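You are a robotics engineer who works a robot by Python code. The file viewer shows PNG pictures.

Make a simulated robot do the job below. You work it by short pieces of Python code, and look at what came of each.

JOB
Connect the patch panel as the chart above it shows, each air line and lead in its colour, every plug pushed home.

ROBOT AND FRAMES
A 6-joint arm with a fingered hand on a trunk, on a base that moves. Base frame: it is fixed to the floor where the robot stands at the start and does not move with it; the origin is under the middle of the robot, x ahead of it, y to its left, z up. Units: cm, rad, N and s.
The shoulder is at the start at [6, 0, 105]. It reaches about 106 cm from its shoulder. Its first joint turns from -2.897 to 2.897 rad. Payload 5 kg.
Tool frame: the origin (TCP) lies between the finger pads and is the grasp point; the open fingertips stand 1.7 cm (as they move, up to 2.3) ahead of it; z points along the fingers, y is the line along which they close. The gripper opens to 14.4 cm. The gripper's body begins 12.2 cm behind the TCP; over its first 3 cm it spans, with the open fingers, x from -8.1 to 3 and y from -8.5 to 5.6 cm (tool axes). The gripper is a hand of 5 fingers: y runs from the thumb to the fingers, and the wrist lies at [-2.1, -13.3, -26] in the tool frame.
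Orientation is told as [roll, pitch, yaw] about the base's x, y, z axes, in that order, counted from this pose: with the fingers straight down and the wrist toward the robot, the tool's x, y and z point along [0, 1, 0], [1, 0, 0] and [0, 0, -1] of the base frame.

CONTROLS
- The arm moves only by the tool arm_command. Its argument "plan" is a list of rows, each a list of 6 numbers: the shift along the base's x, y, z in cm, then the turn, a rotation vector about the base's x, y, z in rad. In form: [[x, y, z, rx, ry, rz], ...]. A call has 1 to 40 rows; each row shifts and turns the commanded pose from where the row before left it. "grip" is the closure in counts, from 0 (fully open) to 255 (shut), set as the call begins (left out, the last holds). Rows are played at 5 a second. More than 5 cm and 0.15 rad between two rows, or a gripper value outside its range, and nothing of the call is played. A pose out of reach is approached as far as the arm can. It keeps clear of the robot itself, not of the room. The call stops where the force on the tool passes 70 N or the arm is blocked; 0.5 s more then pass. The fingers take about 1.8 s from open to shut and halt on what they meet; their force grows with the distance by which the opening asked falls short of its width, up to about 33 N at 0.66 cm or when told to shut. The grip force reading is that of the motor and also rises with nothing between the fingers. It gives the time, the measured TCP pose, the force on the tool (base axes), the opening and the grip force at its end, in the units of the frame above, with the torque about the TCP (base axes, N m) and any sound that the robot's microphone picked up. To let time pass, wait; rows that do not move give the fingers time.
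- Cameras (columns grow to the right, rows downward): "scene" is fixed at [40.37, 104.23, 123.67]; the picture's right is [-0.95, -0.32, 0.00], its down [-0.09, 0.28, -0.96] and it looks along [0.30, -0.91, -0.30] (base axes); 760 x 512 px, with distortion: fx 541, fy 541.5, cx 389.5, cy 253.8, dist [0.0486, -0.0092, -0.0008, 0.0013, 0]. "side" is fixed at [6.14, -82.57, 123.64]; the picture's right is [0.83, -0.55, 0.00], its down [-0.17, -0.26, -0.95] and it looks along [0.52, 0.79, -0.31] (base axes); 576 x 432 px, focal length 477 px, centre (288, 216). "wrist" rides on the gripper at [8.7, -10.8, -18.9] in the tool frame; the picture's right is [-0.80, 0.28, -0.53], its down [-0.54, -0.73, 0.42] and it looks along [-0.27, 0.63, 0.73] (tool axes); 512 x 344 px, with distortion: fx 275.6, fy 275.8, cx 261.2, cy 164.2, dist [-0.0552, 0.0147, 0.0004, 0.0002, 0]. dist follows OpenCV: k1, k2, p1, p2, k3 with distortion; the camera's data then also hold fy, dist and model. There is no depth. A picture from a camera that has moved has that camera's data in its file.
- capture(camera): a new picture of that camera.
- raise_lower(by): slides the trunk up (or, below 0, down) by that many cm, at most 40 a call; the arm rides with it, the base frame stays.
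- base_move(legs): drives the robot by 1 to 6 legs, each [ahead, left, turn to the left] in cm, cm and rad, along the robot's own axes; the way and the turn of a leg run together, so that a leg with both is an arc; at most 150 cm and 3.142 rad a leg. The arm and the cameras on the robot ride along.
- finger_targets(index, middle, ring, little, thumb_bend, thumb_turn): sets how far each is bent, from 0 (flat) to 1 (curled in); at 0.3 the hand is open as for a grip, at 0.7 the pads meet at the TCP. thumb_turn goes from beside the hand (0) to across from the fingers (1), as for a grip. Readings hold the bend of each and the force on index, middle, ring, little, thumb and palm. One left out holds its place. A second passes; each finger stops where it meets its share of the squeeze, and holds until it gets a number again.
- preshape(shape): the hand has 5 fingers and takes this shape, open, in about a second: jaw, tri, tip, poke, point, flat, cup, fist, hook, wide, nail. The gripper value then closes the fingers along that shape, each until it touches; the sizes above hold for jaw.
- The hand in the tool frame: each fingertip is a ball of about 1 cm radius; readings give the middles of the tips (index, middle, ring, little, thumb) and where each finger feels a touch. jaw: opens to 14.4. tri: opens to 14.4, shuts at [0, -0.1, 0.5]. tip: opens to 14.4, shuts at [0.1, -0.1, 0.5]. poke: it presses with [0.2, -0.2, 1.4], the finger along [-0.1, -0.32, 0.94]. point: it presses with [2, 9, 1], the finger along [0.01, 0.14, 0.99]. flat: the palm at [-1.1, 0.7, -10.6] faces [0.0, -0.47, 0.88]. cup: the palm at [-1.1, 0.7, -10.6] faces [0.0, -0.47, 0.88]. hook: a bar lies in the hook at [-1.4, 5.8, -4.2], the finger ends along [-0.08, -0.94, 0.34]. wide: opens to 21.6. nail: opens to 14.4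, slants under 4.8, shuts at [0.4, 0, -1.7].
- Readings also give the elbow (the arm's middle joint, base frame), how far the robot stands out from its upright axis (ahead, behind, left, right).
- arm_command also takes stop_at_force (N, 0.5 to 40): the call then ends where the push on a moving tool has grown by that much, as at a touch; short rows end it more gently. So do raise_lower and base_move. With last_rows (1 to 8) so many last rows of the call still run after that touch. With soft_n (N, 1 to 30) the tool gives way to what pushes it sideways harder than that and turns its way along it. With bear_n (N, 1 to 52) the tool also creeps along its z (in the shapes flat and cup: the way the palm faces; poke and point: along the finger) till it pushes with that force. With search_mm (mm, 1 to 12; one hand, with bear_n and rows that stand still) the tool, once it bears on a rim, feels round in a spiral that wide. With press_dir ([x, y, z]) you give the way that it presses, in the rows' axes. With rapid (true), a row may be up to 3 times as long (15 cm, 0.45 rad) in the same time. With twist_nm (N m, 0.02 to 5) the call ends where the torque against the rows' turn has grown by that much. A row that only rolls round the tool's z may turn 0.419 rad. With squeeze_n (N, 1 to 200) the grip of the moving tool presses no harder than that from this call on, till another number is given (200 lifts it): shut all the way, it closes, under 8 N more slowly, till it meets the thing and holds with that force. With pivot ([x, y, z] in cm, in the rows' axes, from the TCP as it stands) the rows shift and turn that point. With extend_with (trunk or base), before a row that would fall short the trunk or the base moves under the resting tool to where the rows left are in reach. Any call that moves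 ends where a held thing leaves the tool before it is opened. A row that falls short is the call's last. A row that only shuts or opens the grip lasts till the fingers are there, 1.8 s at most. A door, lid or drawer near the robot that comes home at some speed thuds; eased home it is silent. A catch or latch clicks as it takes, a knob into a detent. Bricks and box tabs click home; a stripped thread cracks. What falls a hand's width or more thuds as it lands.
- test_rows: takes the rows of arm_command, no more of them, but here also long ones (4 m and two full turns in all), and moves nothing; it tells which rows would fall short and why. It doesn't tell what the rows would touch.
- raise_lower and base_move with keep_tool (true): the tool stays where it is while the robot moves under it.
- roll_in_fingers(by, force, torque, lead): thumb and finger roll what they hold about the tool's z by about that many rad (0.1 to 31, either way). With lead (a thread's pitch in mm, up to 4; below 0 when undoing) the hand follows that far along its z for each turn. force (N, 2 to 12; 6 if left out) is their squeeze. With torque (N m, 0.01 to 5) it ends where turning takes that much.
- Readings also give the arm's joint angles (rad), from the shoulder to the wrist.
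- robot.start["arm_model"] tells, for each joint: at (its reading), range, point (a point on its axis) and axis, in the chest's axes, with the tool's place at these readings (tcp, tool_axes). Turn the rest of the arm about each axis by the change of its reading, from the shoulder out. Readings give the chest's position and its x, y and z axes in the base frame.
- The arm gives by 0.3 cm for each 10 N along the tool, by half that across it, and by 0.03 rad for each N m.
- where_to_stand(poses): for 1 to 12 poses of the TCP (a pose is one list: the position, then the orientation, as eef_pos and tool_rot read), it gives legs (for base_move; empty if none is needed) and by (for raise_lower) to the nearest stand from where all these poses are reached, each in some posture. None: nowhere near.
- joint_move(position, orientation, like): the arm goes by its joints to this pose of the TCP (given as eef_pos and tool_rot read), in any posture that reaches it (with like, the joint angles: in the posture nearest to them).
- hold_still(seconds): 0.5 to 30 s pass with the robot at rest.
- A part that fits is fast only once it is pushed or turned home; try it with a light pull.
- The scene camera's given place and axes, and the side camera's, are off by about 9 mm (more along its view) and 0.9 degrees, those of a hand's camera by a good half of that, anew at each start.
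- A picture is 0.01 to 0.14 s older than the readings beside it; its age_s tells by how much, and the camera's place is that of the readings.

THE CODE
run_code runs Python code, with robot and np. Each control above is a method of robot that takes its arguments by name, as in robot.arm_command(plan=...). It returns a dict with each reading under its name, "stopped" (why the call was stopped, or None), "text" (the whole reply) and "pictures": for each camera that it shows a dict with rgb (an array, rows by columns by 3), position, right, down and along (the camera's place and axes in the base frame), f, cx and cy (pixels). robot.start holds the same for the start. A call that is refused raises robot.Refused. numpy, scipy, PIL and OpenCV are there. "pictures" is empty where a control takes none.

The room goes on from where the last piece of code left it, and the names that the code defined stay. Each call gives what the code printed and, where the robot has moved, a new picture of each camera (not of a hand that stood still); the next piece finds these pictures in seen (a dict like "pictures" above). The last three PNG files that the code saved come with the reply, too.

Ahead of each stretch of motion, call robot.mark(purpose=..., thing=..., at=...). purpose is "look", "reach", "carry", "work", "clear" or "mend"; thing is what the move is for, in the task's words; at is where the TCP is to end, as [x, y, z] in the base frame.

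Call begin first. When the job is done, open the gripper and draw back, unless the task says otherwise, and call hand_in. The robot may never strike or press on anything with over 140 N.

Request:
begin()

```text
The code runs in /workdir/runs/start0.
t: 0.0
eef_pos: [40.48, -31.38, 118.42]
tool_rot: [0.0, 0.0, 0.0]
force: [1.1, -0.3, -0.6]
moment: [0.01, -0.04, 0.0]
width: 14.37
grip_force: 0.2
shape: jaw
bend: [0.3, 0.3, 0.3, 0.3, 0.3, 0.97]
finger forces: [0.1, 0.0, 0.0, 0.1, 0.1, 0.0]
fingertips: [[0.92, 8.08, 0.47], [-1.57, 8.18, 0.6], [-3.93, 8.3, -0.01], [-6.1, 8.06, -2.62], [-0.01, -8.25, 0.27]]
joint angles: [1.009, -0.15, 0.0, 1.724, 0.141, 1.473, -1.532]
elbow: [5.18, 1.44, 140.41]
trunk travel left (down, up): [-45.9, 13.1]
robot x, y, heading: [-0.09, 0.18, -0.001]
stands out: [51.2, 31.9, 31.9, 40.3]
chest position: [0.07, 0.09, 105.01]
chest axes: [[1.0, 0.0, -0.0002], [0.0, 1.0, 0.0003], [0.0002, -0.0003, 1.0]]
at 0 s; pictures: scene, wrist, side
```

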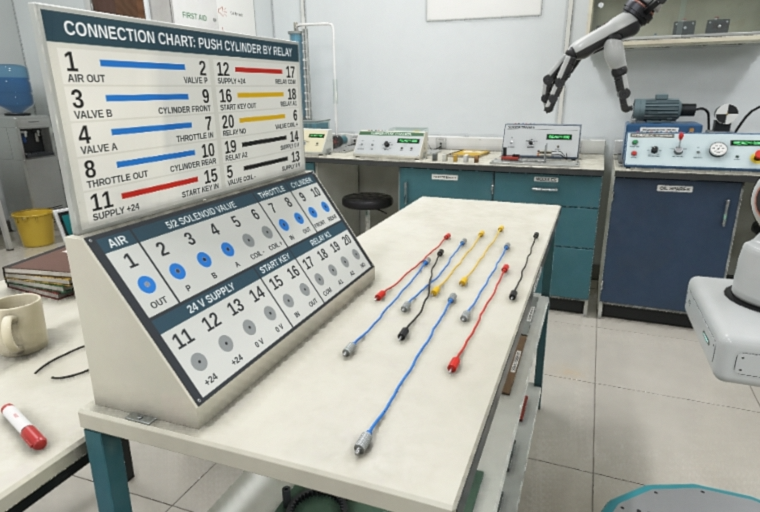

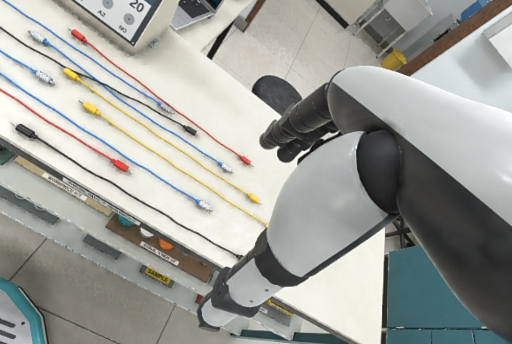

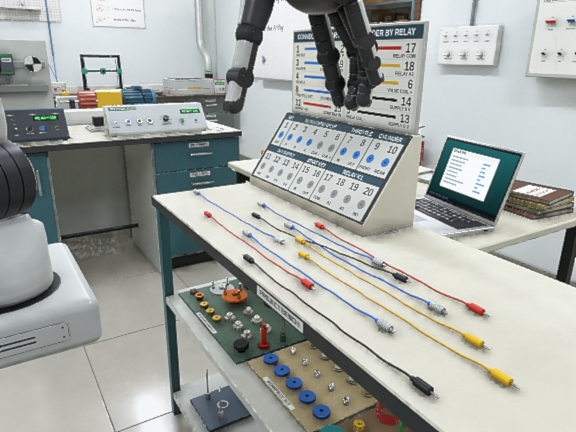

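```python
import cv2, json, os
from PIL import Image
print(os.getcwd())
S=robot.start
for k,v in S.items():
    if k not in('pictures',): print(k, v if k!='text' else '')
for c,p in S['pictures'].items():
    print(c,{k:(v if k!='rgb' else v.shape) for k,v in p.items()})
def crop(rgb,x0,y0,x1,y1,s,name):
    im=cv2.resize(rgb[y0:y1,x0:x1],None,fx=s,fy=s,interpolation=cv2.INTER_CUBIC)
    Image.fromarray(im).save(name)
P0=S['pictures']
crop(P0['scene']['rgb'],20,0,400,250,4,'a.png')
crop(P0['scene']['rgb'],70,160,400,430,4,'b.png')
crop(P0['side']['rgb'],240,10,440,240,5,'c.png')
```

```text
/workdir/runs/start0
stopped None
text 
t 0.0
eef_pos [40.48, -31.38, 118.42]
tool_rot [0.0, 0.0, 0.0]
force [1.1, -0.3, -0.6]
moment [0.01, -0.04, 0.0]
width 14.37
grip_force 0.2
shape jaw
bend [0.3, 0.3, 0.3, 0.3, 0.3, 0.97]
finger forces [0.1, 0.0, 0.0, 0.1, 0.1, 0.0]
fingertips [[0.92, 8.08, 0.47], [-1.57, 8.18, 0.6], [-3.93, 8.3, -0.01], [-6.1, 8.06, -2.62], [-0.01, -8.25, 0.27]]
joint angles [1.009, -0.15, 0.0, 1.724, 0.141, 1.473, -1.532]
elbow [5.18, 1.44, 140.41]
trunk travel left (down, up) [-45.9, 13.1]
robot x, y, heading [-0.09, 0.18, -0.001]
stands out [51.2, 31.9, 31.9, 40.3]
chest position [0.07, 0.09, 105.01]
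chest axes [[1.0, 0.0, -0.0002], [0.0, 1.0, 0.0003], [0.0002, -0.0003, 1.0]]
arm_model {'at': [1.00897, -0.15097, 0.0, 1.72456, 0.14224, 1.47358, -1.53257], 'range': [[-2.86234, 2.86234], [-1.46608, 2.05949], [0.0, 0.0], [0.03491, 2.56563], [-2.86234, 2.86234], [-2.86234, 2.86234], [-3.00197, 3.00197]], 'point': [[5.98, 0.03, -17.14], [5.98, 0.03, 0.03], [5.13, 1.39, 10.52], [5.2, 1.27, 35.58], [12.2, -9.85, 39.47], [27.06, -33.46, 39.4], [31.27, -33.46, 33.81]], 'axis': [[0.0002, -0.0003, -1.0], [0.8463, 0.5327, 0.0], [0.0, 0.0, 0.0], [0.8463, 0.5327, 0.0], [0.5327, -0.8463, -0.0025], [0.992, 0.033, 0.1215], [0.602, -0.0003, -0.7985]], 'slides': [False, False, False, False, False, False, False], 'tcp': [40.4, -31.34, 13.38], 'tool_axes': [[0.0002, 1.0, -0.0002], [1.0, -0.0002, 0.0002], [0.0002, -0.0002, -1.0]]}
scene {'position': array([ 40.37, 104.23, 123.67]), 'right': array([-0.9487, -0.3163,  0.    ]), 'down': array([-0.0934,  0.2803, -0.9554]), 'along': array([ 0.3021, -0.9063, -0.2954]), 'f': 541.0, 'cx': 389.5, 'cy': 253.8, 'fy': 541.5, 'dist': array([ 0.0486, -0.0092, -0.0008,  0.0013,  0.    ]), 'model': 'radial', 'age_s': 0.033, 'rgb': (512, 760, 3)}
wrist {'position': array([ 29.68, -22.65, 137.03]), 'right': array([ 0.2836, -0.7963,  0.5342]), 'down': array([-0.7258, -0.5424, -0.4232]), 'along': array([ 0.6267, -0.2677, -0.7318]), 'f': 275.6, 'cx': 261.2, 'cy': 164.2, 'fy': 275.8, 'dist': array([-0.0552,  0.0147,  0.0004,  0.0002,  0.    ]), 'model': 'radial', 'age_s': 0.035, 'rgb': (344, 512, 3)}
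side {'position': array([  6.14, -82.57, 123.64]), 'right': array([ 0.8338, -0.5521,  0.    ]), 'down': array([-0.1727, -0.2608, -0.9498]), 'along': array([ 0.5244,  0.7919, -0.3128]), 'f': 477.0, 'cx': 288.0, 'cy': 216.0, 'age_s': 0.052, 'rgb': (432, 576, 3)}
at 0 s; pictures: a.png, b.png, c.png
```

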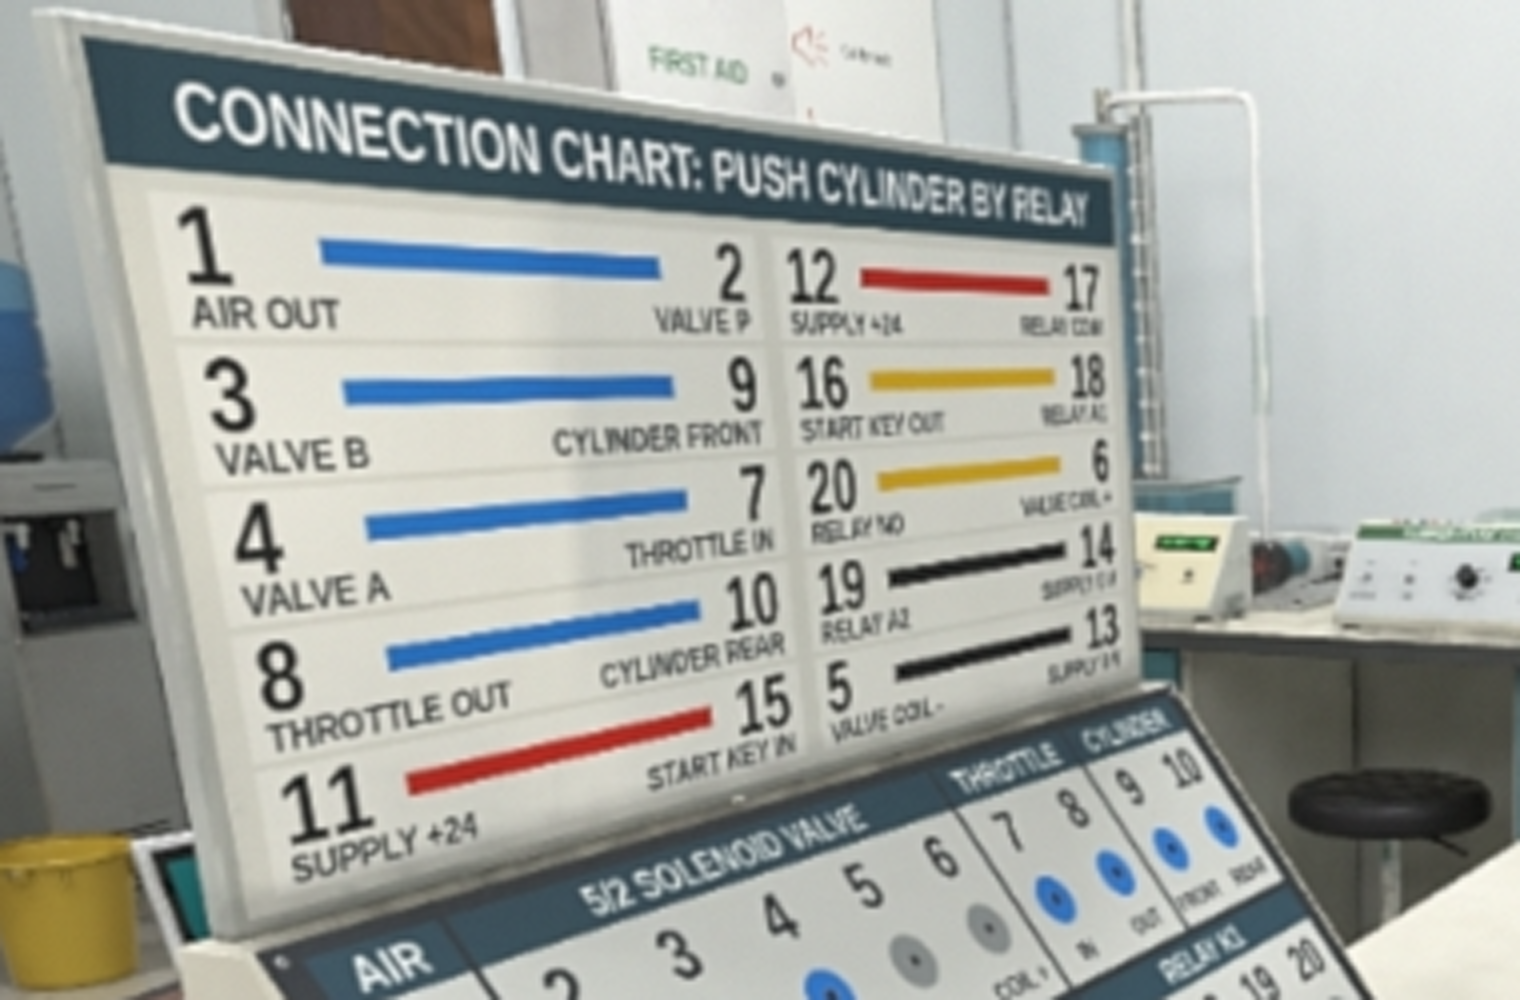

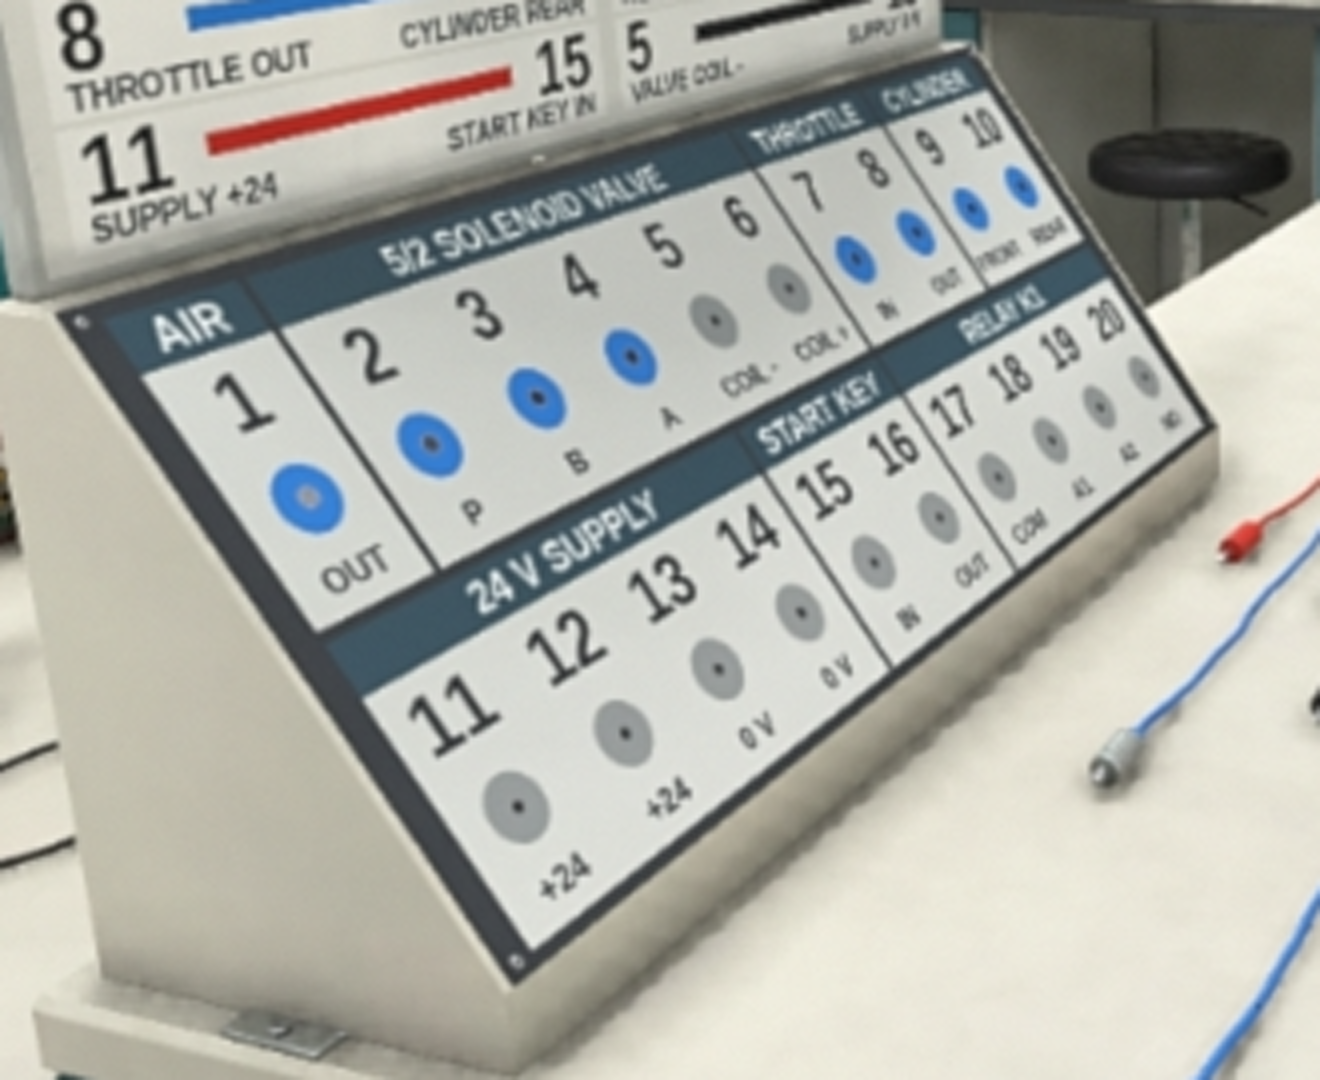

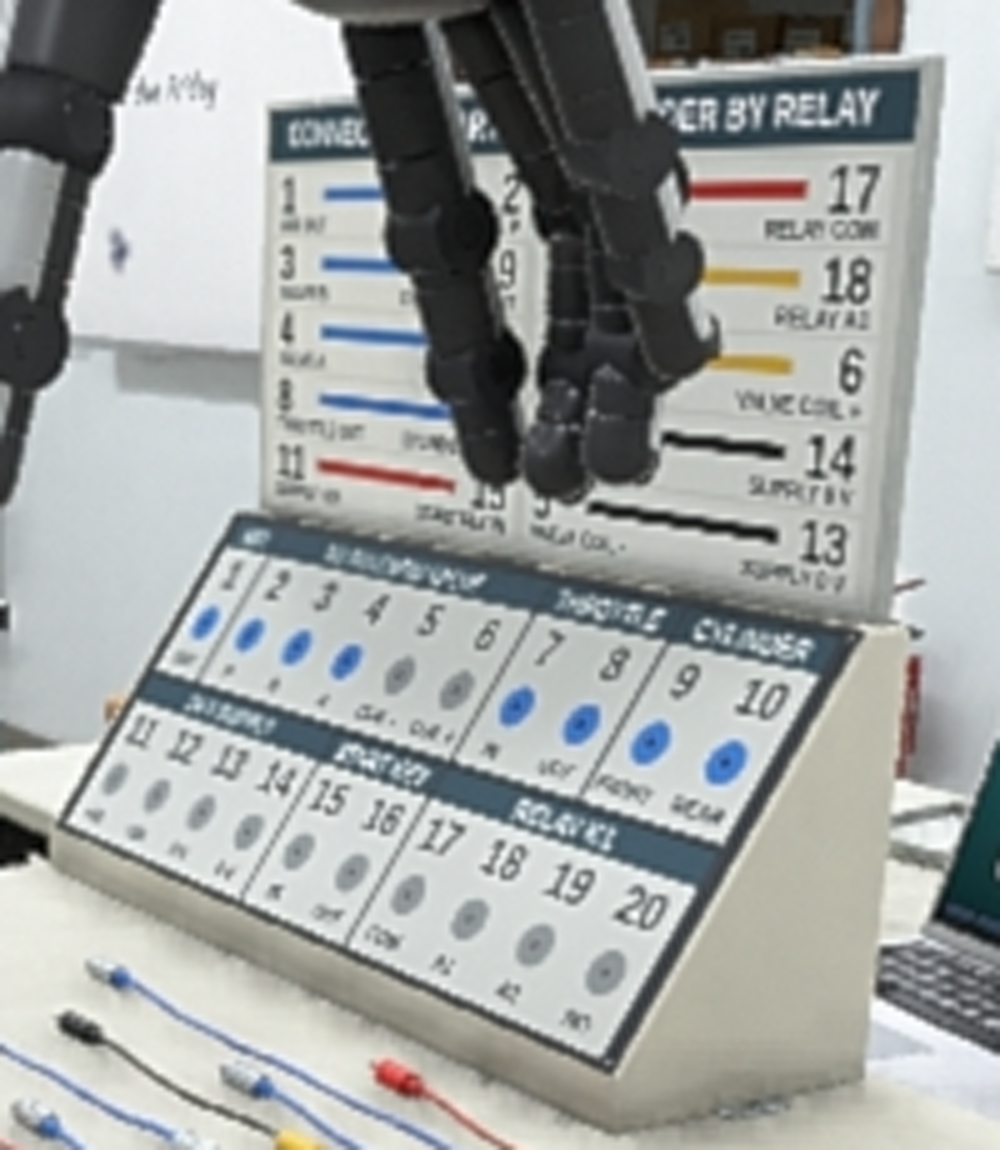

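```python
crop(P0['scene']['rgb'],320,200,570,480,4,'a.png')
crop(P0['side']['rgb'],170,170,540,420,4,'b.png')
crop(P0['wrist']['rgb'],0,0,300,280,4,'c.png')
```

```text
at 0 s; pictures: a.png, b.png, c.png
```

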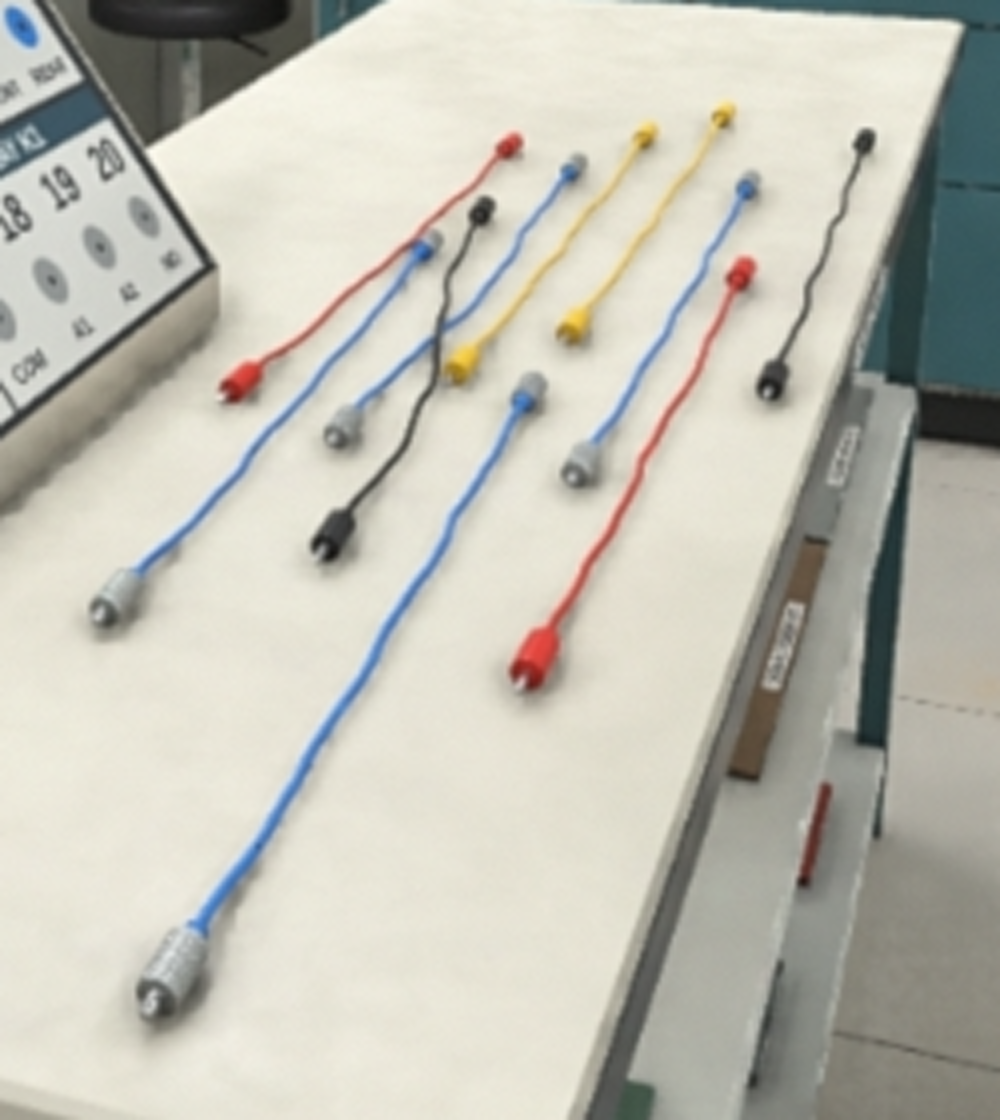

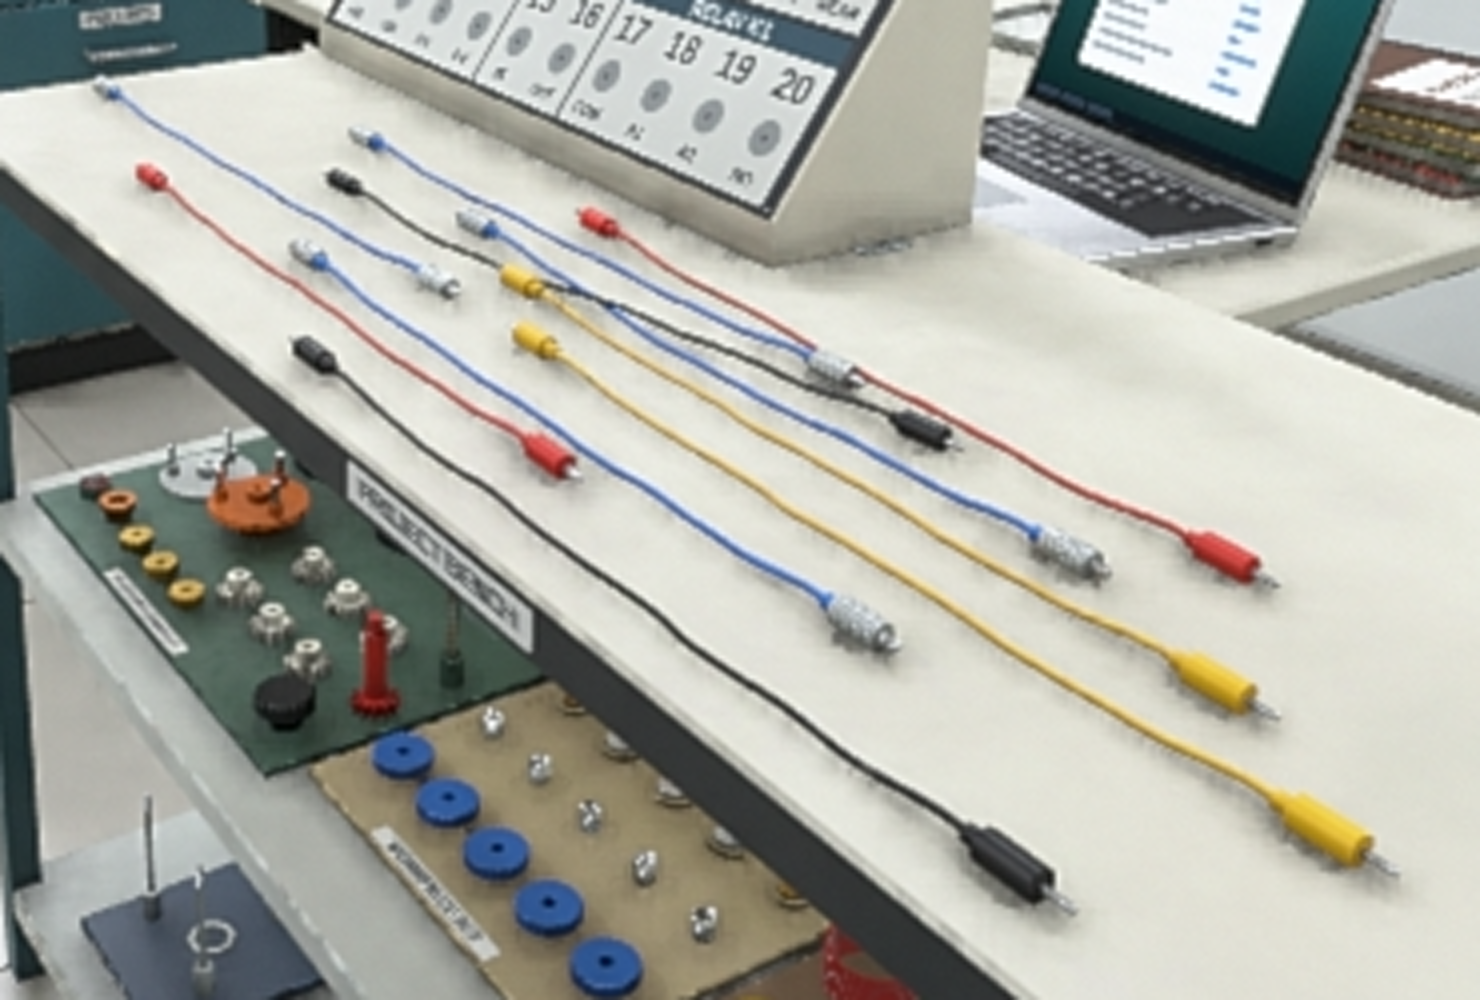

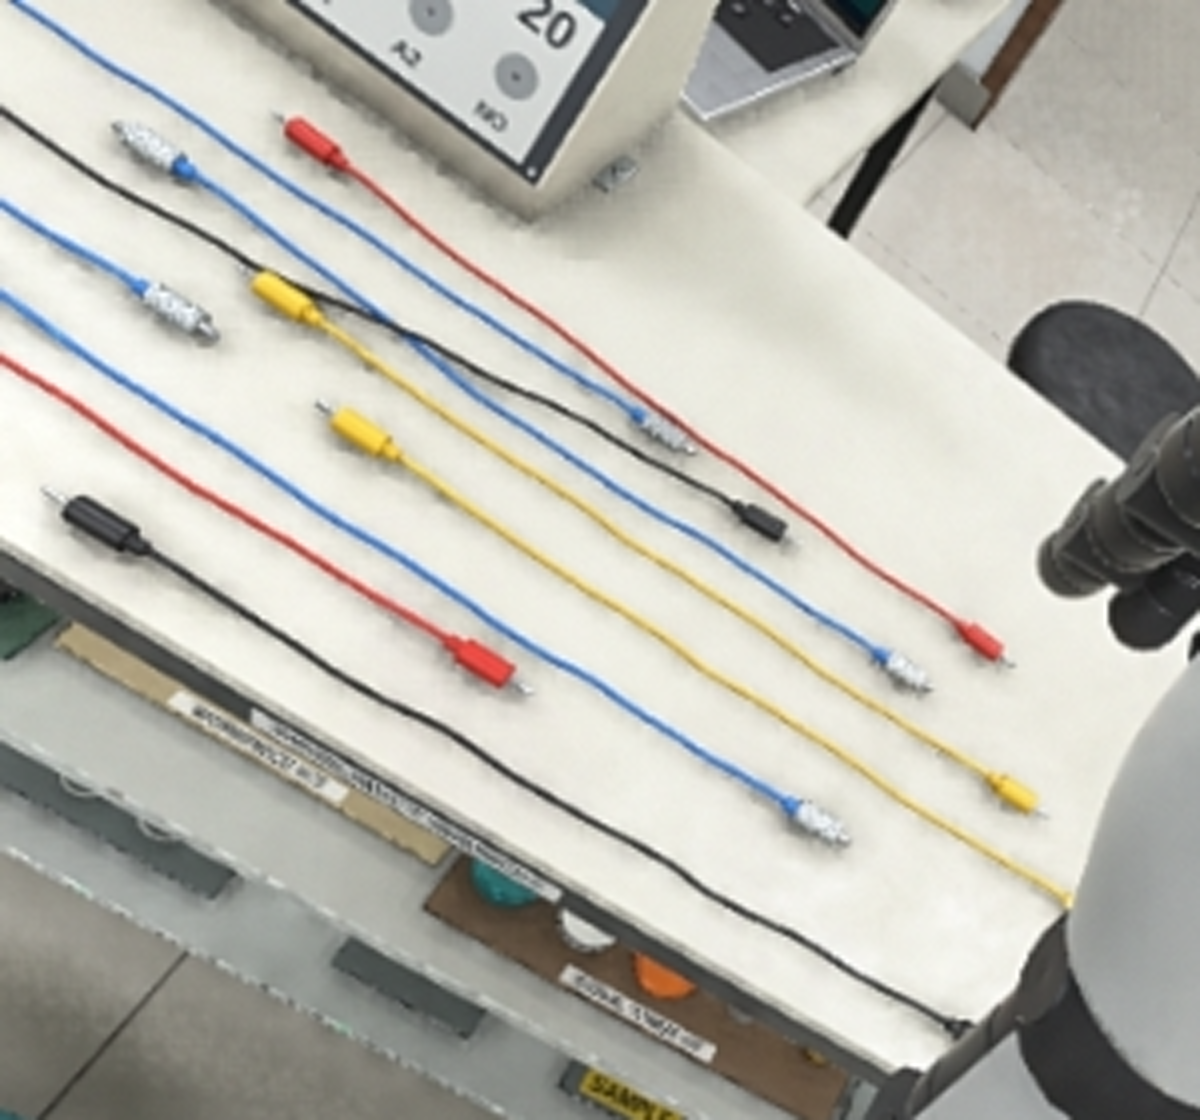

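```python
from scipy.optimize import least_squares
from scipy.spatial.transform import Rotation as Rot
np.set_printoptions(precision=2,suppress=True,linewidth=160)
def camK(p):
    return np.array([[p['f'],0,p['cx']],[0,p.get('fy',p['f']),p['cy']],[0,0,1.]]), np.array(p.get('dist',np.zeros(5)),float)
def camR(p):
    R=np.array([p['right'],p['down'],p['along']]).T.astype(float)
    u,s,vt=np.linalg.svd(R); return u@vt
def proj(p,X,d=None):
    R=camR(p); C=np.array(p['position'],float)
    if d is not None:
        C=C+R@d[:3]; R=R@Rot.from_rotvec(d[3:6]).as_matrix()
    Xc=(np.atleast_2d(X)-C)@R
    K,D=camK(p); x=Xc[:,0]/Xc[:,2]; y=Xc[:,1]/Xc[:,2]; r2=x*x+y*y
    f=1+D[0]*r2+D[1]*r2*r2+D[4]*r2**3
    xd=x*f+2*D[2]*x*y+D[3]*(r2+2*x*x); yd=y*f+D[2]*(r2+2*y*y)+2*D[3]*x*y
    return np.c_[K[0,0]*xd+K[0,2],K[1,1]*yd+K[1,2]]
def ray(p,uv,d=None):
    R=camR(p); C=np.array(p['position'],float)
    if d is not None:
        C=C+R@d[:3]; R=R@Rot.from_rotvec(d[3:6]).as_matrix()
    K,D=camK(p)
    n=cv2.undistortPoints(np.array(uv,float).reshape(-1,1,2),K,D).reshape(-1,2)
    v=np.c_[n,np.ones(len(n))]@R.T
    return C,v/np.linalg.norm(v,axis=1,keepdims=True)
def tri(rs):
    A=np.zeros((3,3));b=np.zeros(3)
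    for C,v in rs:
        v=v.ravel();M=np.eye(3)-np.outer(v,v);A+=M;b+=M@C
    return np.linalg.solve(A,b)
def un(pt,x0,y0,s): return np.array([x0+(pt[0]+.5)/s-.5,y0+(pt[1]+.5)/s-.5])
sc=dict(R1=[(241,381),(511,146)],B1=[(116,597),(432,243)],B2=[(343,426),(575,167)],K1=[(333,534),(482,210)],Y1=[(462,365),(646,135)],Y2=[(574,326),(724,114)],B3=[(172,972),(530,390)],B4=[(581,465),(749,185)],R2=[(535,658),(741,272)],K2=[(772,380),(864,141)])
sd=dict(R1=[(596,221),(1226,557)],B1=[(364,138),(832,370)],B2=[(474,222),(1068,552)],K1=[(343,181),(922,430)],Y1=[(519,280),(1217,683)],Y2=[(533,339),(1328,830)],B3=[(103,88),(437,281)],B4=[(305,251),(862,624)],R2=[(150,177),(548,455)],K2=[(313,354),(1010,865)])
wr=dict(R1=[(310,139),(983,642)],B1=[None,(665,432)],B2=[(150,146),(907,671)],K1=[None,(763,522)],Y1=[(280,295),(1015,793)],Y2=[(360,431),None],B3=[None,(176,310)],B4=[None,(821,821)],R2=[None,(485,662)],K2=[(98,522),None])
OBS={}
for k in sc:
    for i,e in enumerate('LR'):
        o={'scene':un(sc[k][i],320,200,4),'side':un(sd[k][i],170,170,4)}
        if wr[k][i]: o['wrist']=un(wr[k][i],0,0,4)
        OBS[k+e]=o
ssc=[(307,497),(430,444),(537,398),(630,357),(714,320),(788,288),(855,259),(916,232),(971,208),(1021,186),(517,806),(624,733),(717,668),(800,612),(873,561),(938,516),(997,476),(1051,440),(1099,407),(1143,376)]
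ssd=[(205,623),(249,635),(296,647),(346,661),(399,675),(456,690),(517,706),(581,723),(650,742),(726,762),(114,777),(156,794),(201,812),(248,831),(298,851),(351,872),(408,894),(469,918),(534,944),(605,972)]
for i in range(20):
    OBS[i+1]={'scene':un(ssc[i],70,160,4),'side':un(ssd[i],240,10,5)}
OBS[20]['wrist']=un((516,76),0,0,4);OBS[19]['wrist']=un((431,11),0,0,4)
keys=list(OBS)
X0=np.array([tri([ray(P0[c],uv) for c,uv in OBS[k].items()]) for k in keys])
cams=['scene','side','wrist']
sig={'scene':np.r_[.5,.5,.8,[.009]*3],'side':np.r_[.5,.5,.8,[.009]*3],'wrist':np.r_[.3,.3,.4,[.005]*3]}
def res(x):
    d={c:x[6*i:6*i+6] for i,c in enumerate(cams)};X=x[19:].reshape(-1,3);r=[]
    for j,k in enumerate(keys):
        for c,uv in OBS[k].items(): r+=list((proj(P0[c],X[j],d[c])[0]-uv)/.4)
        if isinstance(k,str): r.append((X[j,2]-x[18])/.1)
    for c in cams: r+=list(d[c]/sig[c])
    return np.array(r)
sol=least_squares(res,np.r_[np.zeros(18),85,X0.ravel()])
print(sol.cost,sol.x[:18].reshape(3,6)*[1,1,1,57,57,57],sol.x[18])
D={c:sol.x[6*i:6*i+6] for i,c in enumerate(cams)}
XX=dict(zip(keys,sol.x[19:].reshape(-1,3)))
for k in keys: print(k,XX[k])
for k in sc: print(k,np.linalg.norm(XX[k+'L']-XX[k+'R']))
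```

```text
15.974958882374867 [[-0.58  0.35 -0.04 -0.07 -0.71 -0.04]
 [ 0.01 -0.49  1.58 -0.36 -0.06 -0.68]
 [ 0.18  0.41 -0.25 -0.25  0.3  -0.35]] 83.11947864382371
R1L [76.11  9.27 83.15]
R1R [ 73.62 -38.82  83.09]
B1L [72.85 32.69 83.07]
B1R [ 72.97 -15.52  83.13]
B2L [69.49 13.17 83.14]
B2R [ 68.24 -34.99  83.11]
K1L [66.38 24.47 83.13]
K1R [ 71.69 -23.11  83.1 ]
Y1L [66.19  3.47 83.13]
Y1R [ 65.17 -44.63  83.07]
Y2L [61.93 -4.08 83.13]
Y2R [ 60.78 -52.23  83.11]
B3L [61.85 54.11 83.15]
B3R [62.08  5.79 83.14]
B4L [57.86 14.02 83.16]
B4R [ 56.69 -34.45  83.1 ]
R2L [55.9  32.15 83.1 ]
R2R [ 54.64 -15.85  83.17]
K2L [50.94  0.44 83.11]
K2R [ 50.42 -47.7   83.09]
1 [92.12 52.57 98.9 ]
2 [91.96 47.02 98.91]
3 [91.8  41.47 98.91]
4 [91.69 35.93 98.91]
5 [91.53 30.35 98.93]
6 [91.41 24.8  98.92]
7 [91.29 19.22 98.92]
8 [91.11 13.68 98.95]
9 [90.96  8.14 98.95]
10 [90.85  2.53 98.95]
11 [85.15 52.8  89.15]
12 [85.03 47.24 89.13]
13 [84.94 41.65 89.13]
14 [84.79 36.08 89.11]
15 [84.66 30.51 89.14]
16 [84.52 24.99 89.15]
17 [84.38 19.45 89.15]
18 [84.22 13.89 89.14]
19 [84.1   8.3  89.11]
20 [83.96  2.76 89.12]
R1 48.14804096748739
B1 48.206888506848244
B2 48.179495425156446
K1 47.871312874480815
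Y1 48.11205091425782
Y2 48.16343319619797
B3 48.31771459568067
B4 48.48787397506447
R2 48.01459421811203
K2 48.14306551520454
at 0 s; pictures: none, as the robot has not moved
```

```python
def T2(a,b): return tri([ray(P0['scene'],a,D['scene']),ray(P0['side'],b,D['side'])])
print('chart TL',T2(un((83,38),20,0,4),un((270,108),240,10,5)))
print('chart TR',T2(un((1113,180),20,0,4),un((920,70),240,10,5)))
print('chart band BL',T2(un((107,163),20,0,4),un((269,162),240,10,5)))
print('chart band BR',T2(un((1115,246),20,0,4),un((914,143),240,10,5)))
print('chart red bar L',T2(un((408,784),20,0,4),un((318,466),240,10,5)))
print('chart k bar R',T2(un((1070,634),20,0,4),un((778,536),240,10,5)))
print('panel TL',T2(un((57,312),70,160,4),un((235,513),240,10,5)))
print('panel TR',T2(un((978,54),70,160,4),un((862,631),240,10,5)))
print('panel BL',T2(un((513,985),70,160,4),un((57,826),240,10,5)))
print('panel BR',T2(un((1215,425),70,160,4),un((612,1074),240,10,5)))
def onz(p,uv,z,d=None):
    C,v=ray(p,uv,d); return C+v*((z-C[2])/v[:,2])[:,None]
print('table',onz(P0['scene'],[(560,206),(421,197),(456,505),(79,411)],82.3,D['scene']))
print('table',onz(P0['side'],[(153,196),(430,425),(530,270),(575,330)],82.3,D['side']))
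# plug sizes
for nm,pts in dict(K2L=[(44,491),(68,505),(130,540),(150,551)],Y2L=[(317,403),(335,416),(386,447),(400,457)],R2R=[(534,693),(511,679),(461,648),(445,639)],B3R=[(218,338),(203,327),(148,293),(134,284)],B2L=[(112,124),(126,132),(175,163),(194,175)],B4R=[(851,843),(840,835),(800,809),(785,800)]).items():
    q=onz(P0['wrist'],[un(p,0,0,4) for p in pts],83.1,D['wrist']);print(nm,np.linalg.norm(np.diff(q,axis=0),axis=1))
for nm,pts in dict(K2R=[(1076,912),(1044,890),(978,841),(960,828)],Y2R=[(1398,874),(1365,852),(1292,809),(1272,796)],B4R=[(903,648),(886,637),(836,607),(820,597)]).items():
    q=onz(P0['side'],[un(p,170,170,4) for p in pts],83.1,D['side']);print(nm,np.linalg.norm(np.diff(q,axis=0),axis=1))
crop(P0['side']['rgb'],360,295,530,410,8,'a.png')
crop(P0['wrist']['rgb'],0,20,140,150,8,'b.png')
crop(P0['scene']['rgb'],530,0,700,130,7,'c.png')
```

```text
chart TL [ 98.38  55.01 131.  ]
chart TR [ 96.81  -0.37 130.92]
chart band BL [ 98.37  55.04 127.81]
chart band BR [ 96.88  -0.36 127.82]
chart red bar L [ 98.12  48.45 109.2 ]
chart k bar R [ 97.05   6.3  109.22]
panel TL [ 96.85  56.28 105.53]
panel TR [ 95.15  -1.49 105.39]
panel BL [82.89 56.56 85.34]
panel BR [81.35 -1.01 85.45]
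table [[ 45.9  -92.98  82.3 ]
 [ 96.94 -93.75  82.3 ]
 [ 49.56  59.22  82.3 ]
 [100.19  58.57  82.3 ]]
table [[ 49.92  58.98  82.3 ]
 [ 46.57 -52.46  82.3 ]
 [ 98.24 -33.84  82.3 ]
 [ 82.69 -50.82  82.3 ]]
K2L [1.06 2.74 0.89]
Y2L [1.03 2.75 0.82]
R2R [1.27 2.73 0.84]
B3R [0.83 2.77 0.71]
B2L [0.68 2.55 1.  ]
B4R [0.75 2.62 0.95]
K2R [1.25 2.84 0.8 ]
Y2R [1.24 2.69 0.81]
B4R [0.93 2.7  0.92]
at 0 s; pictures: a.png, b.png, c.png
```

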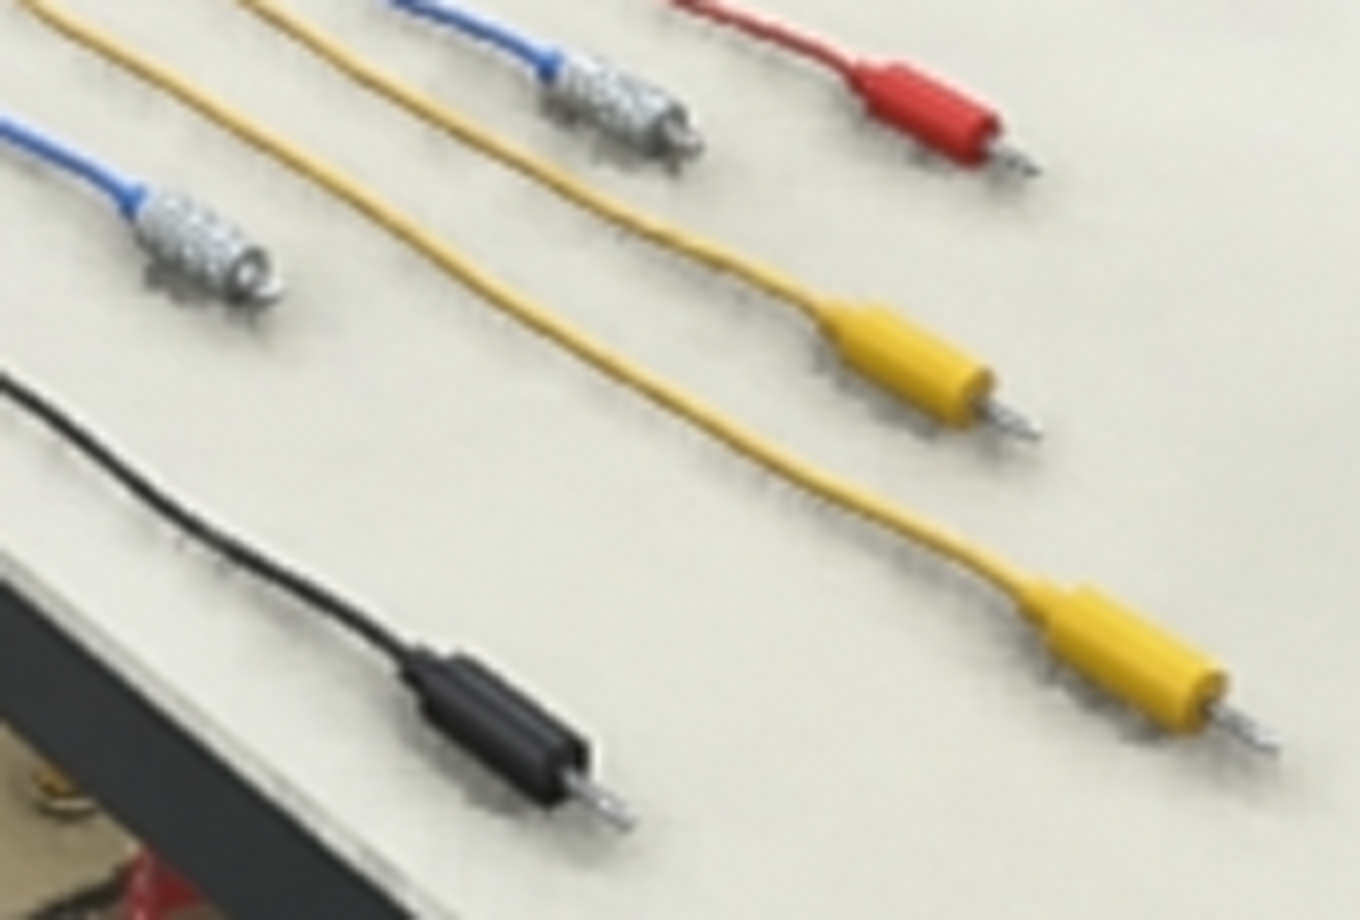

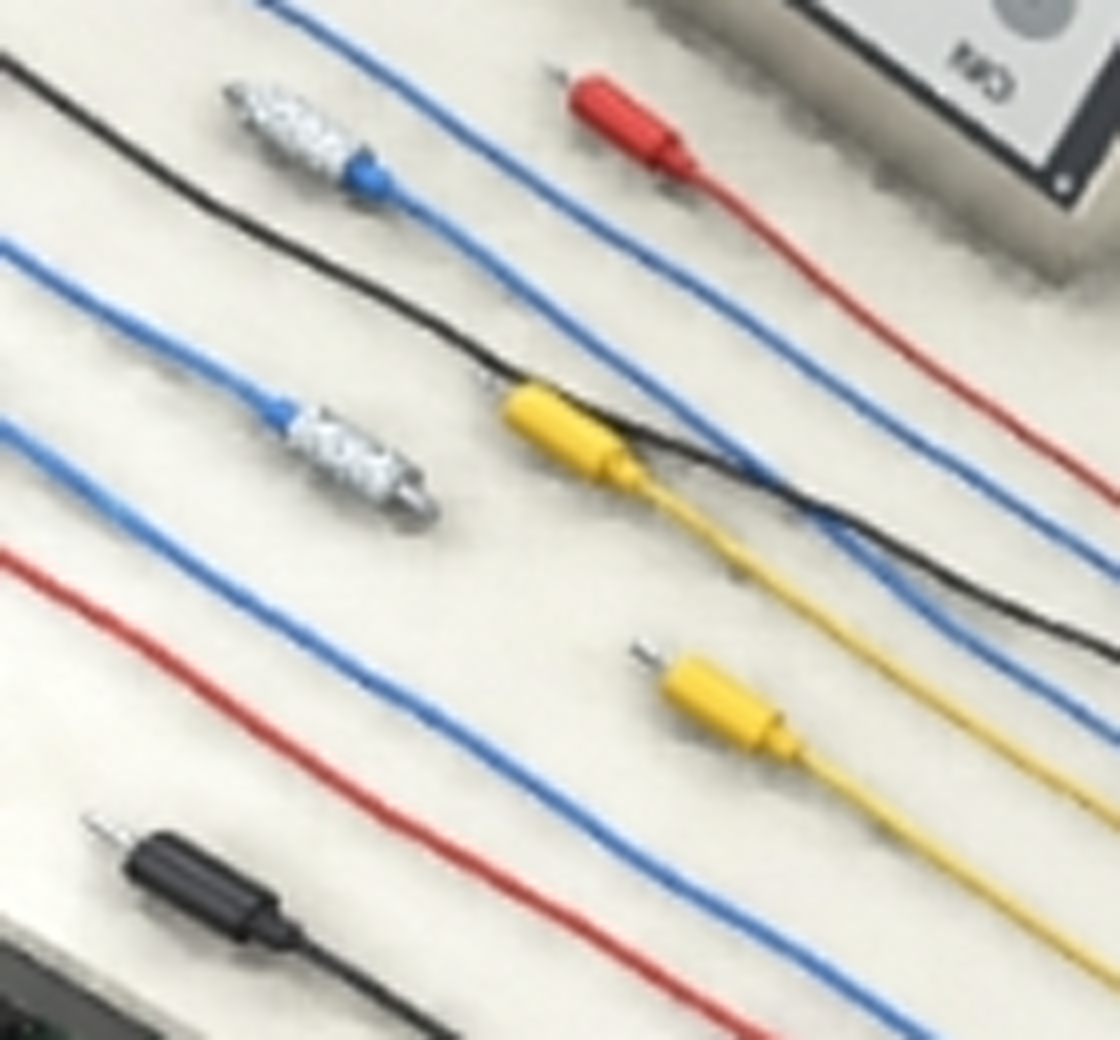

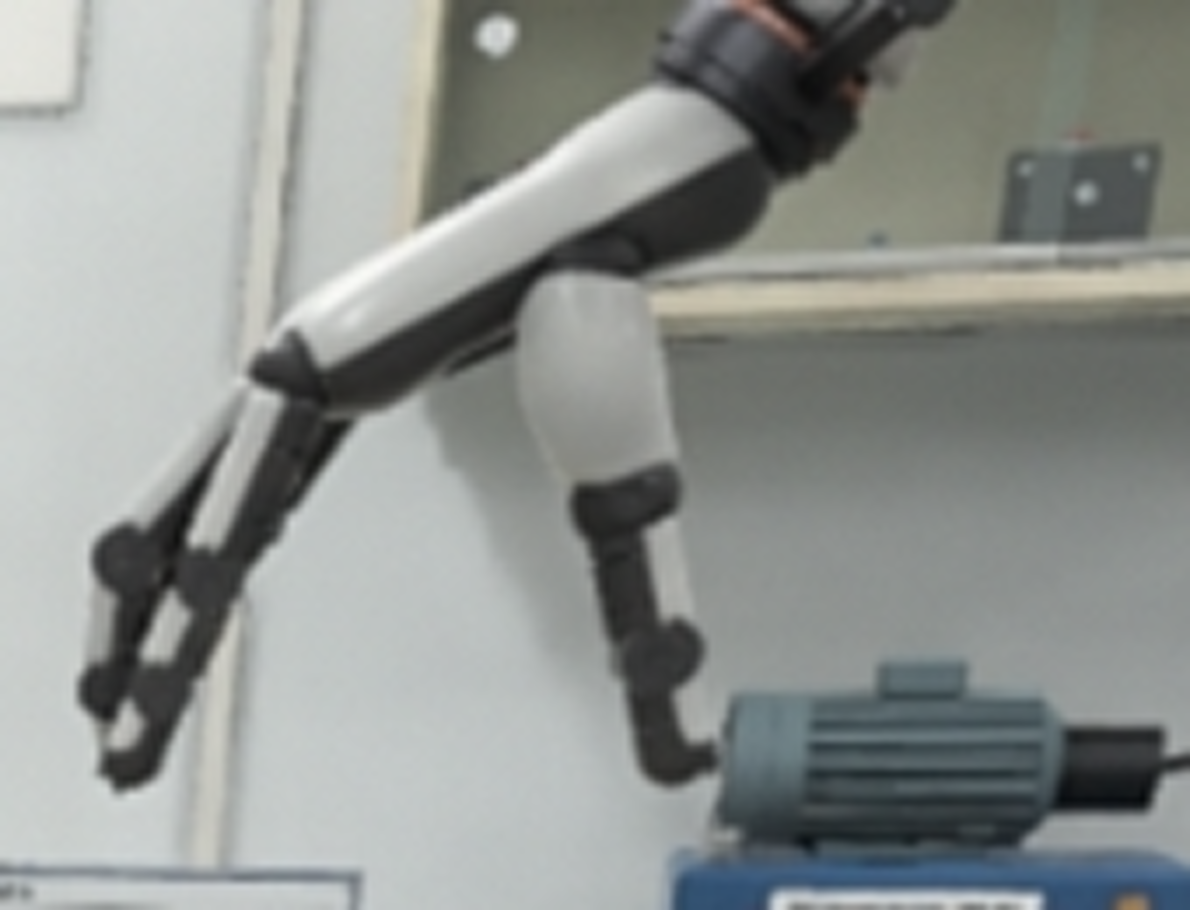

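```python
robot.mark(purpose="reach",thing="red lead plug",at=[76,9,84])
r=robot.preshape(shape="tip")
print(r['text'])
caps={c:robot.capture(camera=c)['pictures'][c] for c in cams}
crop(caps['scene']['rgb'],530,0,700,130,7,'a.png')
crop(caps['side']['rgb'],200,0,420,140,6,'b.png')
```

```text
t: 0.9
eef_pos: [40.46, -31.39, 118.44]
tool_rot: [0.0, 0.0, -0.001]
force: [0.2, 1.2, 0.8]
moment: [-0.03, -0.01, -0.01]
width: 13.99
grip_force: 0.1
shape: tip
bend: [0.32, 0.9, 0.94, 0.92, 0.31, 0.97]
finger forces: [0.1, 0.1, 0.0, 0.0, 0.0, 0.1]
fingertips: [[0.15, 7.64, 0.55], [-1.21, -0.48, -6.01], [-3.67, -1.01, -7.56], [-5.21, -1.27, -7.9], [-0.01, -8.25, 0.27]]
joint angles: [1.009, -0.152, 0.0, 1.724, 0.141, 1.473, -1.531]
elbow: [5.13, 1.44, 140.62]
trunk travel left (down, up): [-45.9, 13.1]
robot x, y, heading: [-0.09, 0.18, -0.001]
stands out: [49.4, 31.9, 31.9, 40.3]
chest position: [0.07, 0.09, 105.01]
chest axes: [[1.0, 0.0, -0.0002], [0.0, 1.0, 0.0003], [0.0002, -0.0003, 1.0]]
at 1 s; pictures: scene, wrist, side, a.png, b.png
```

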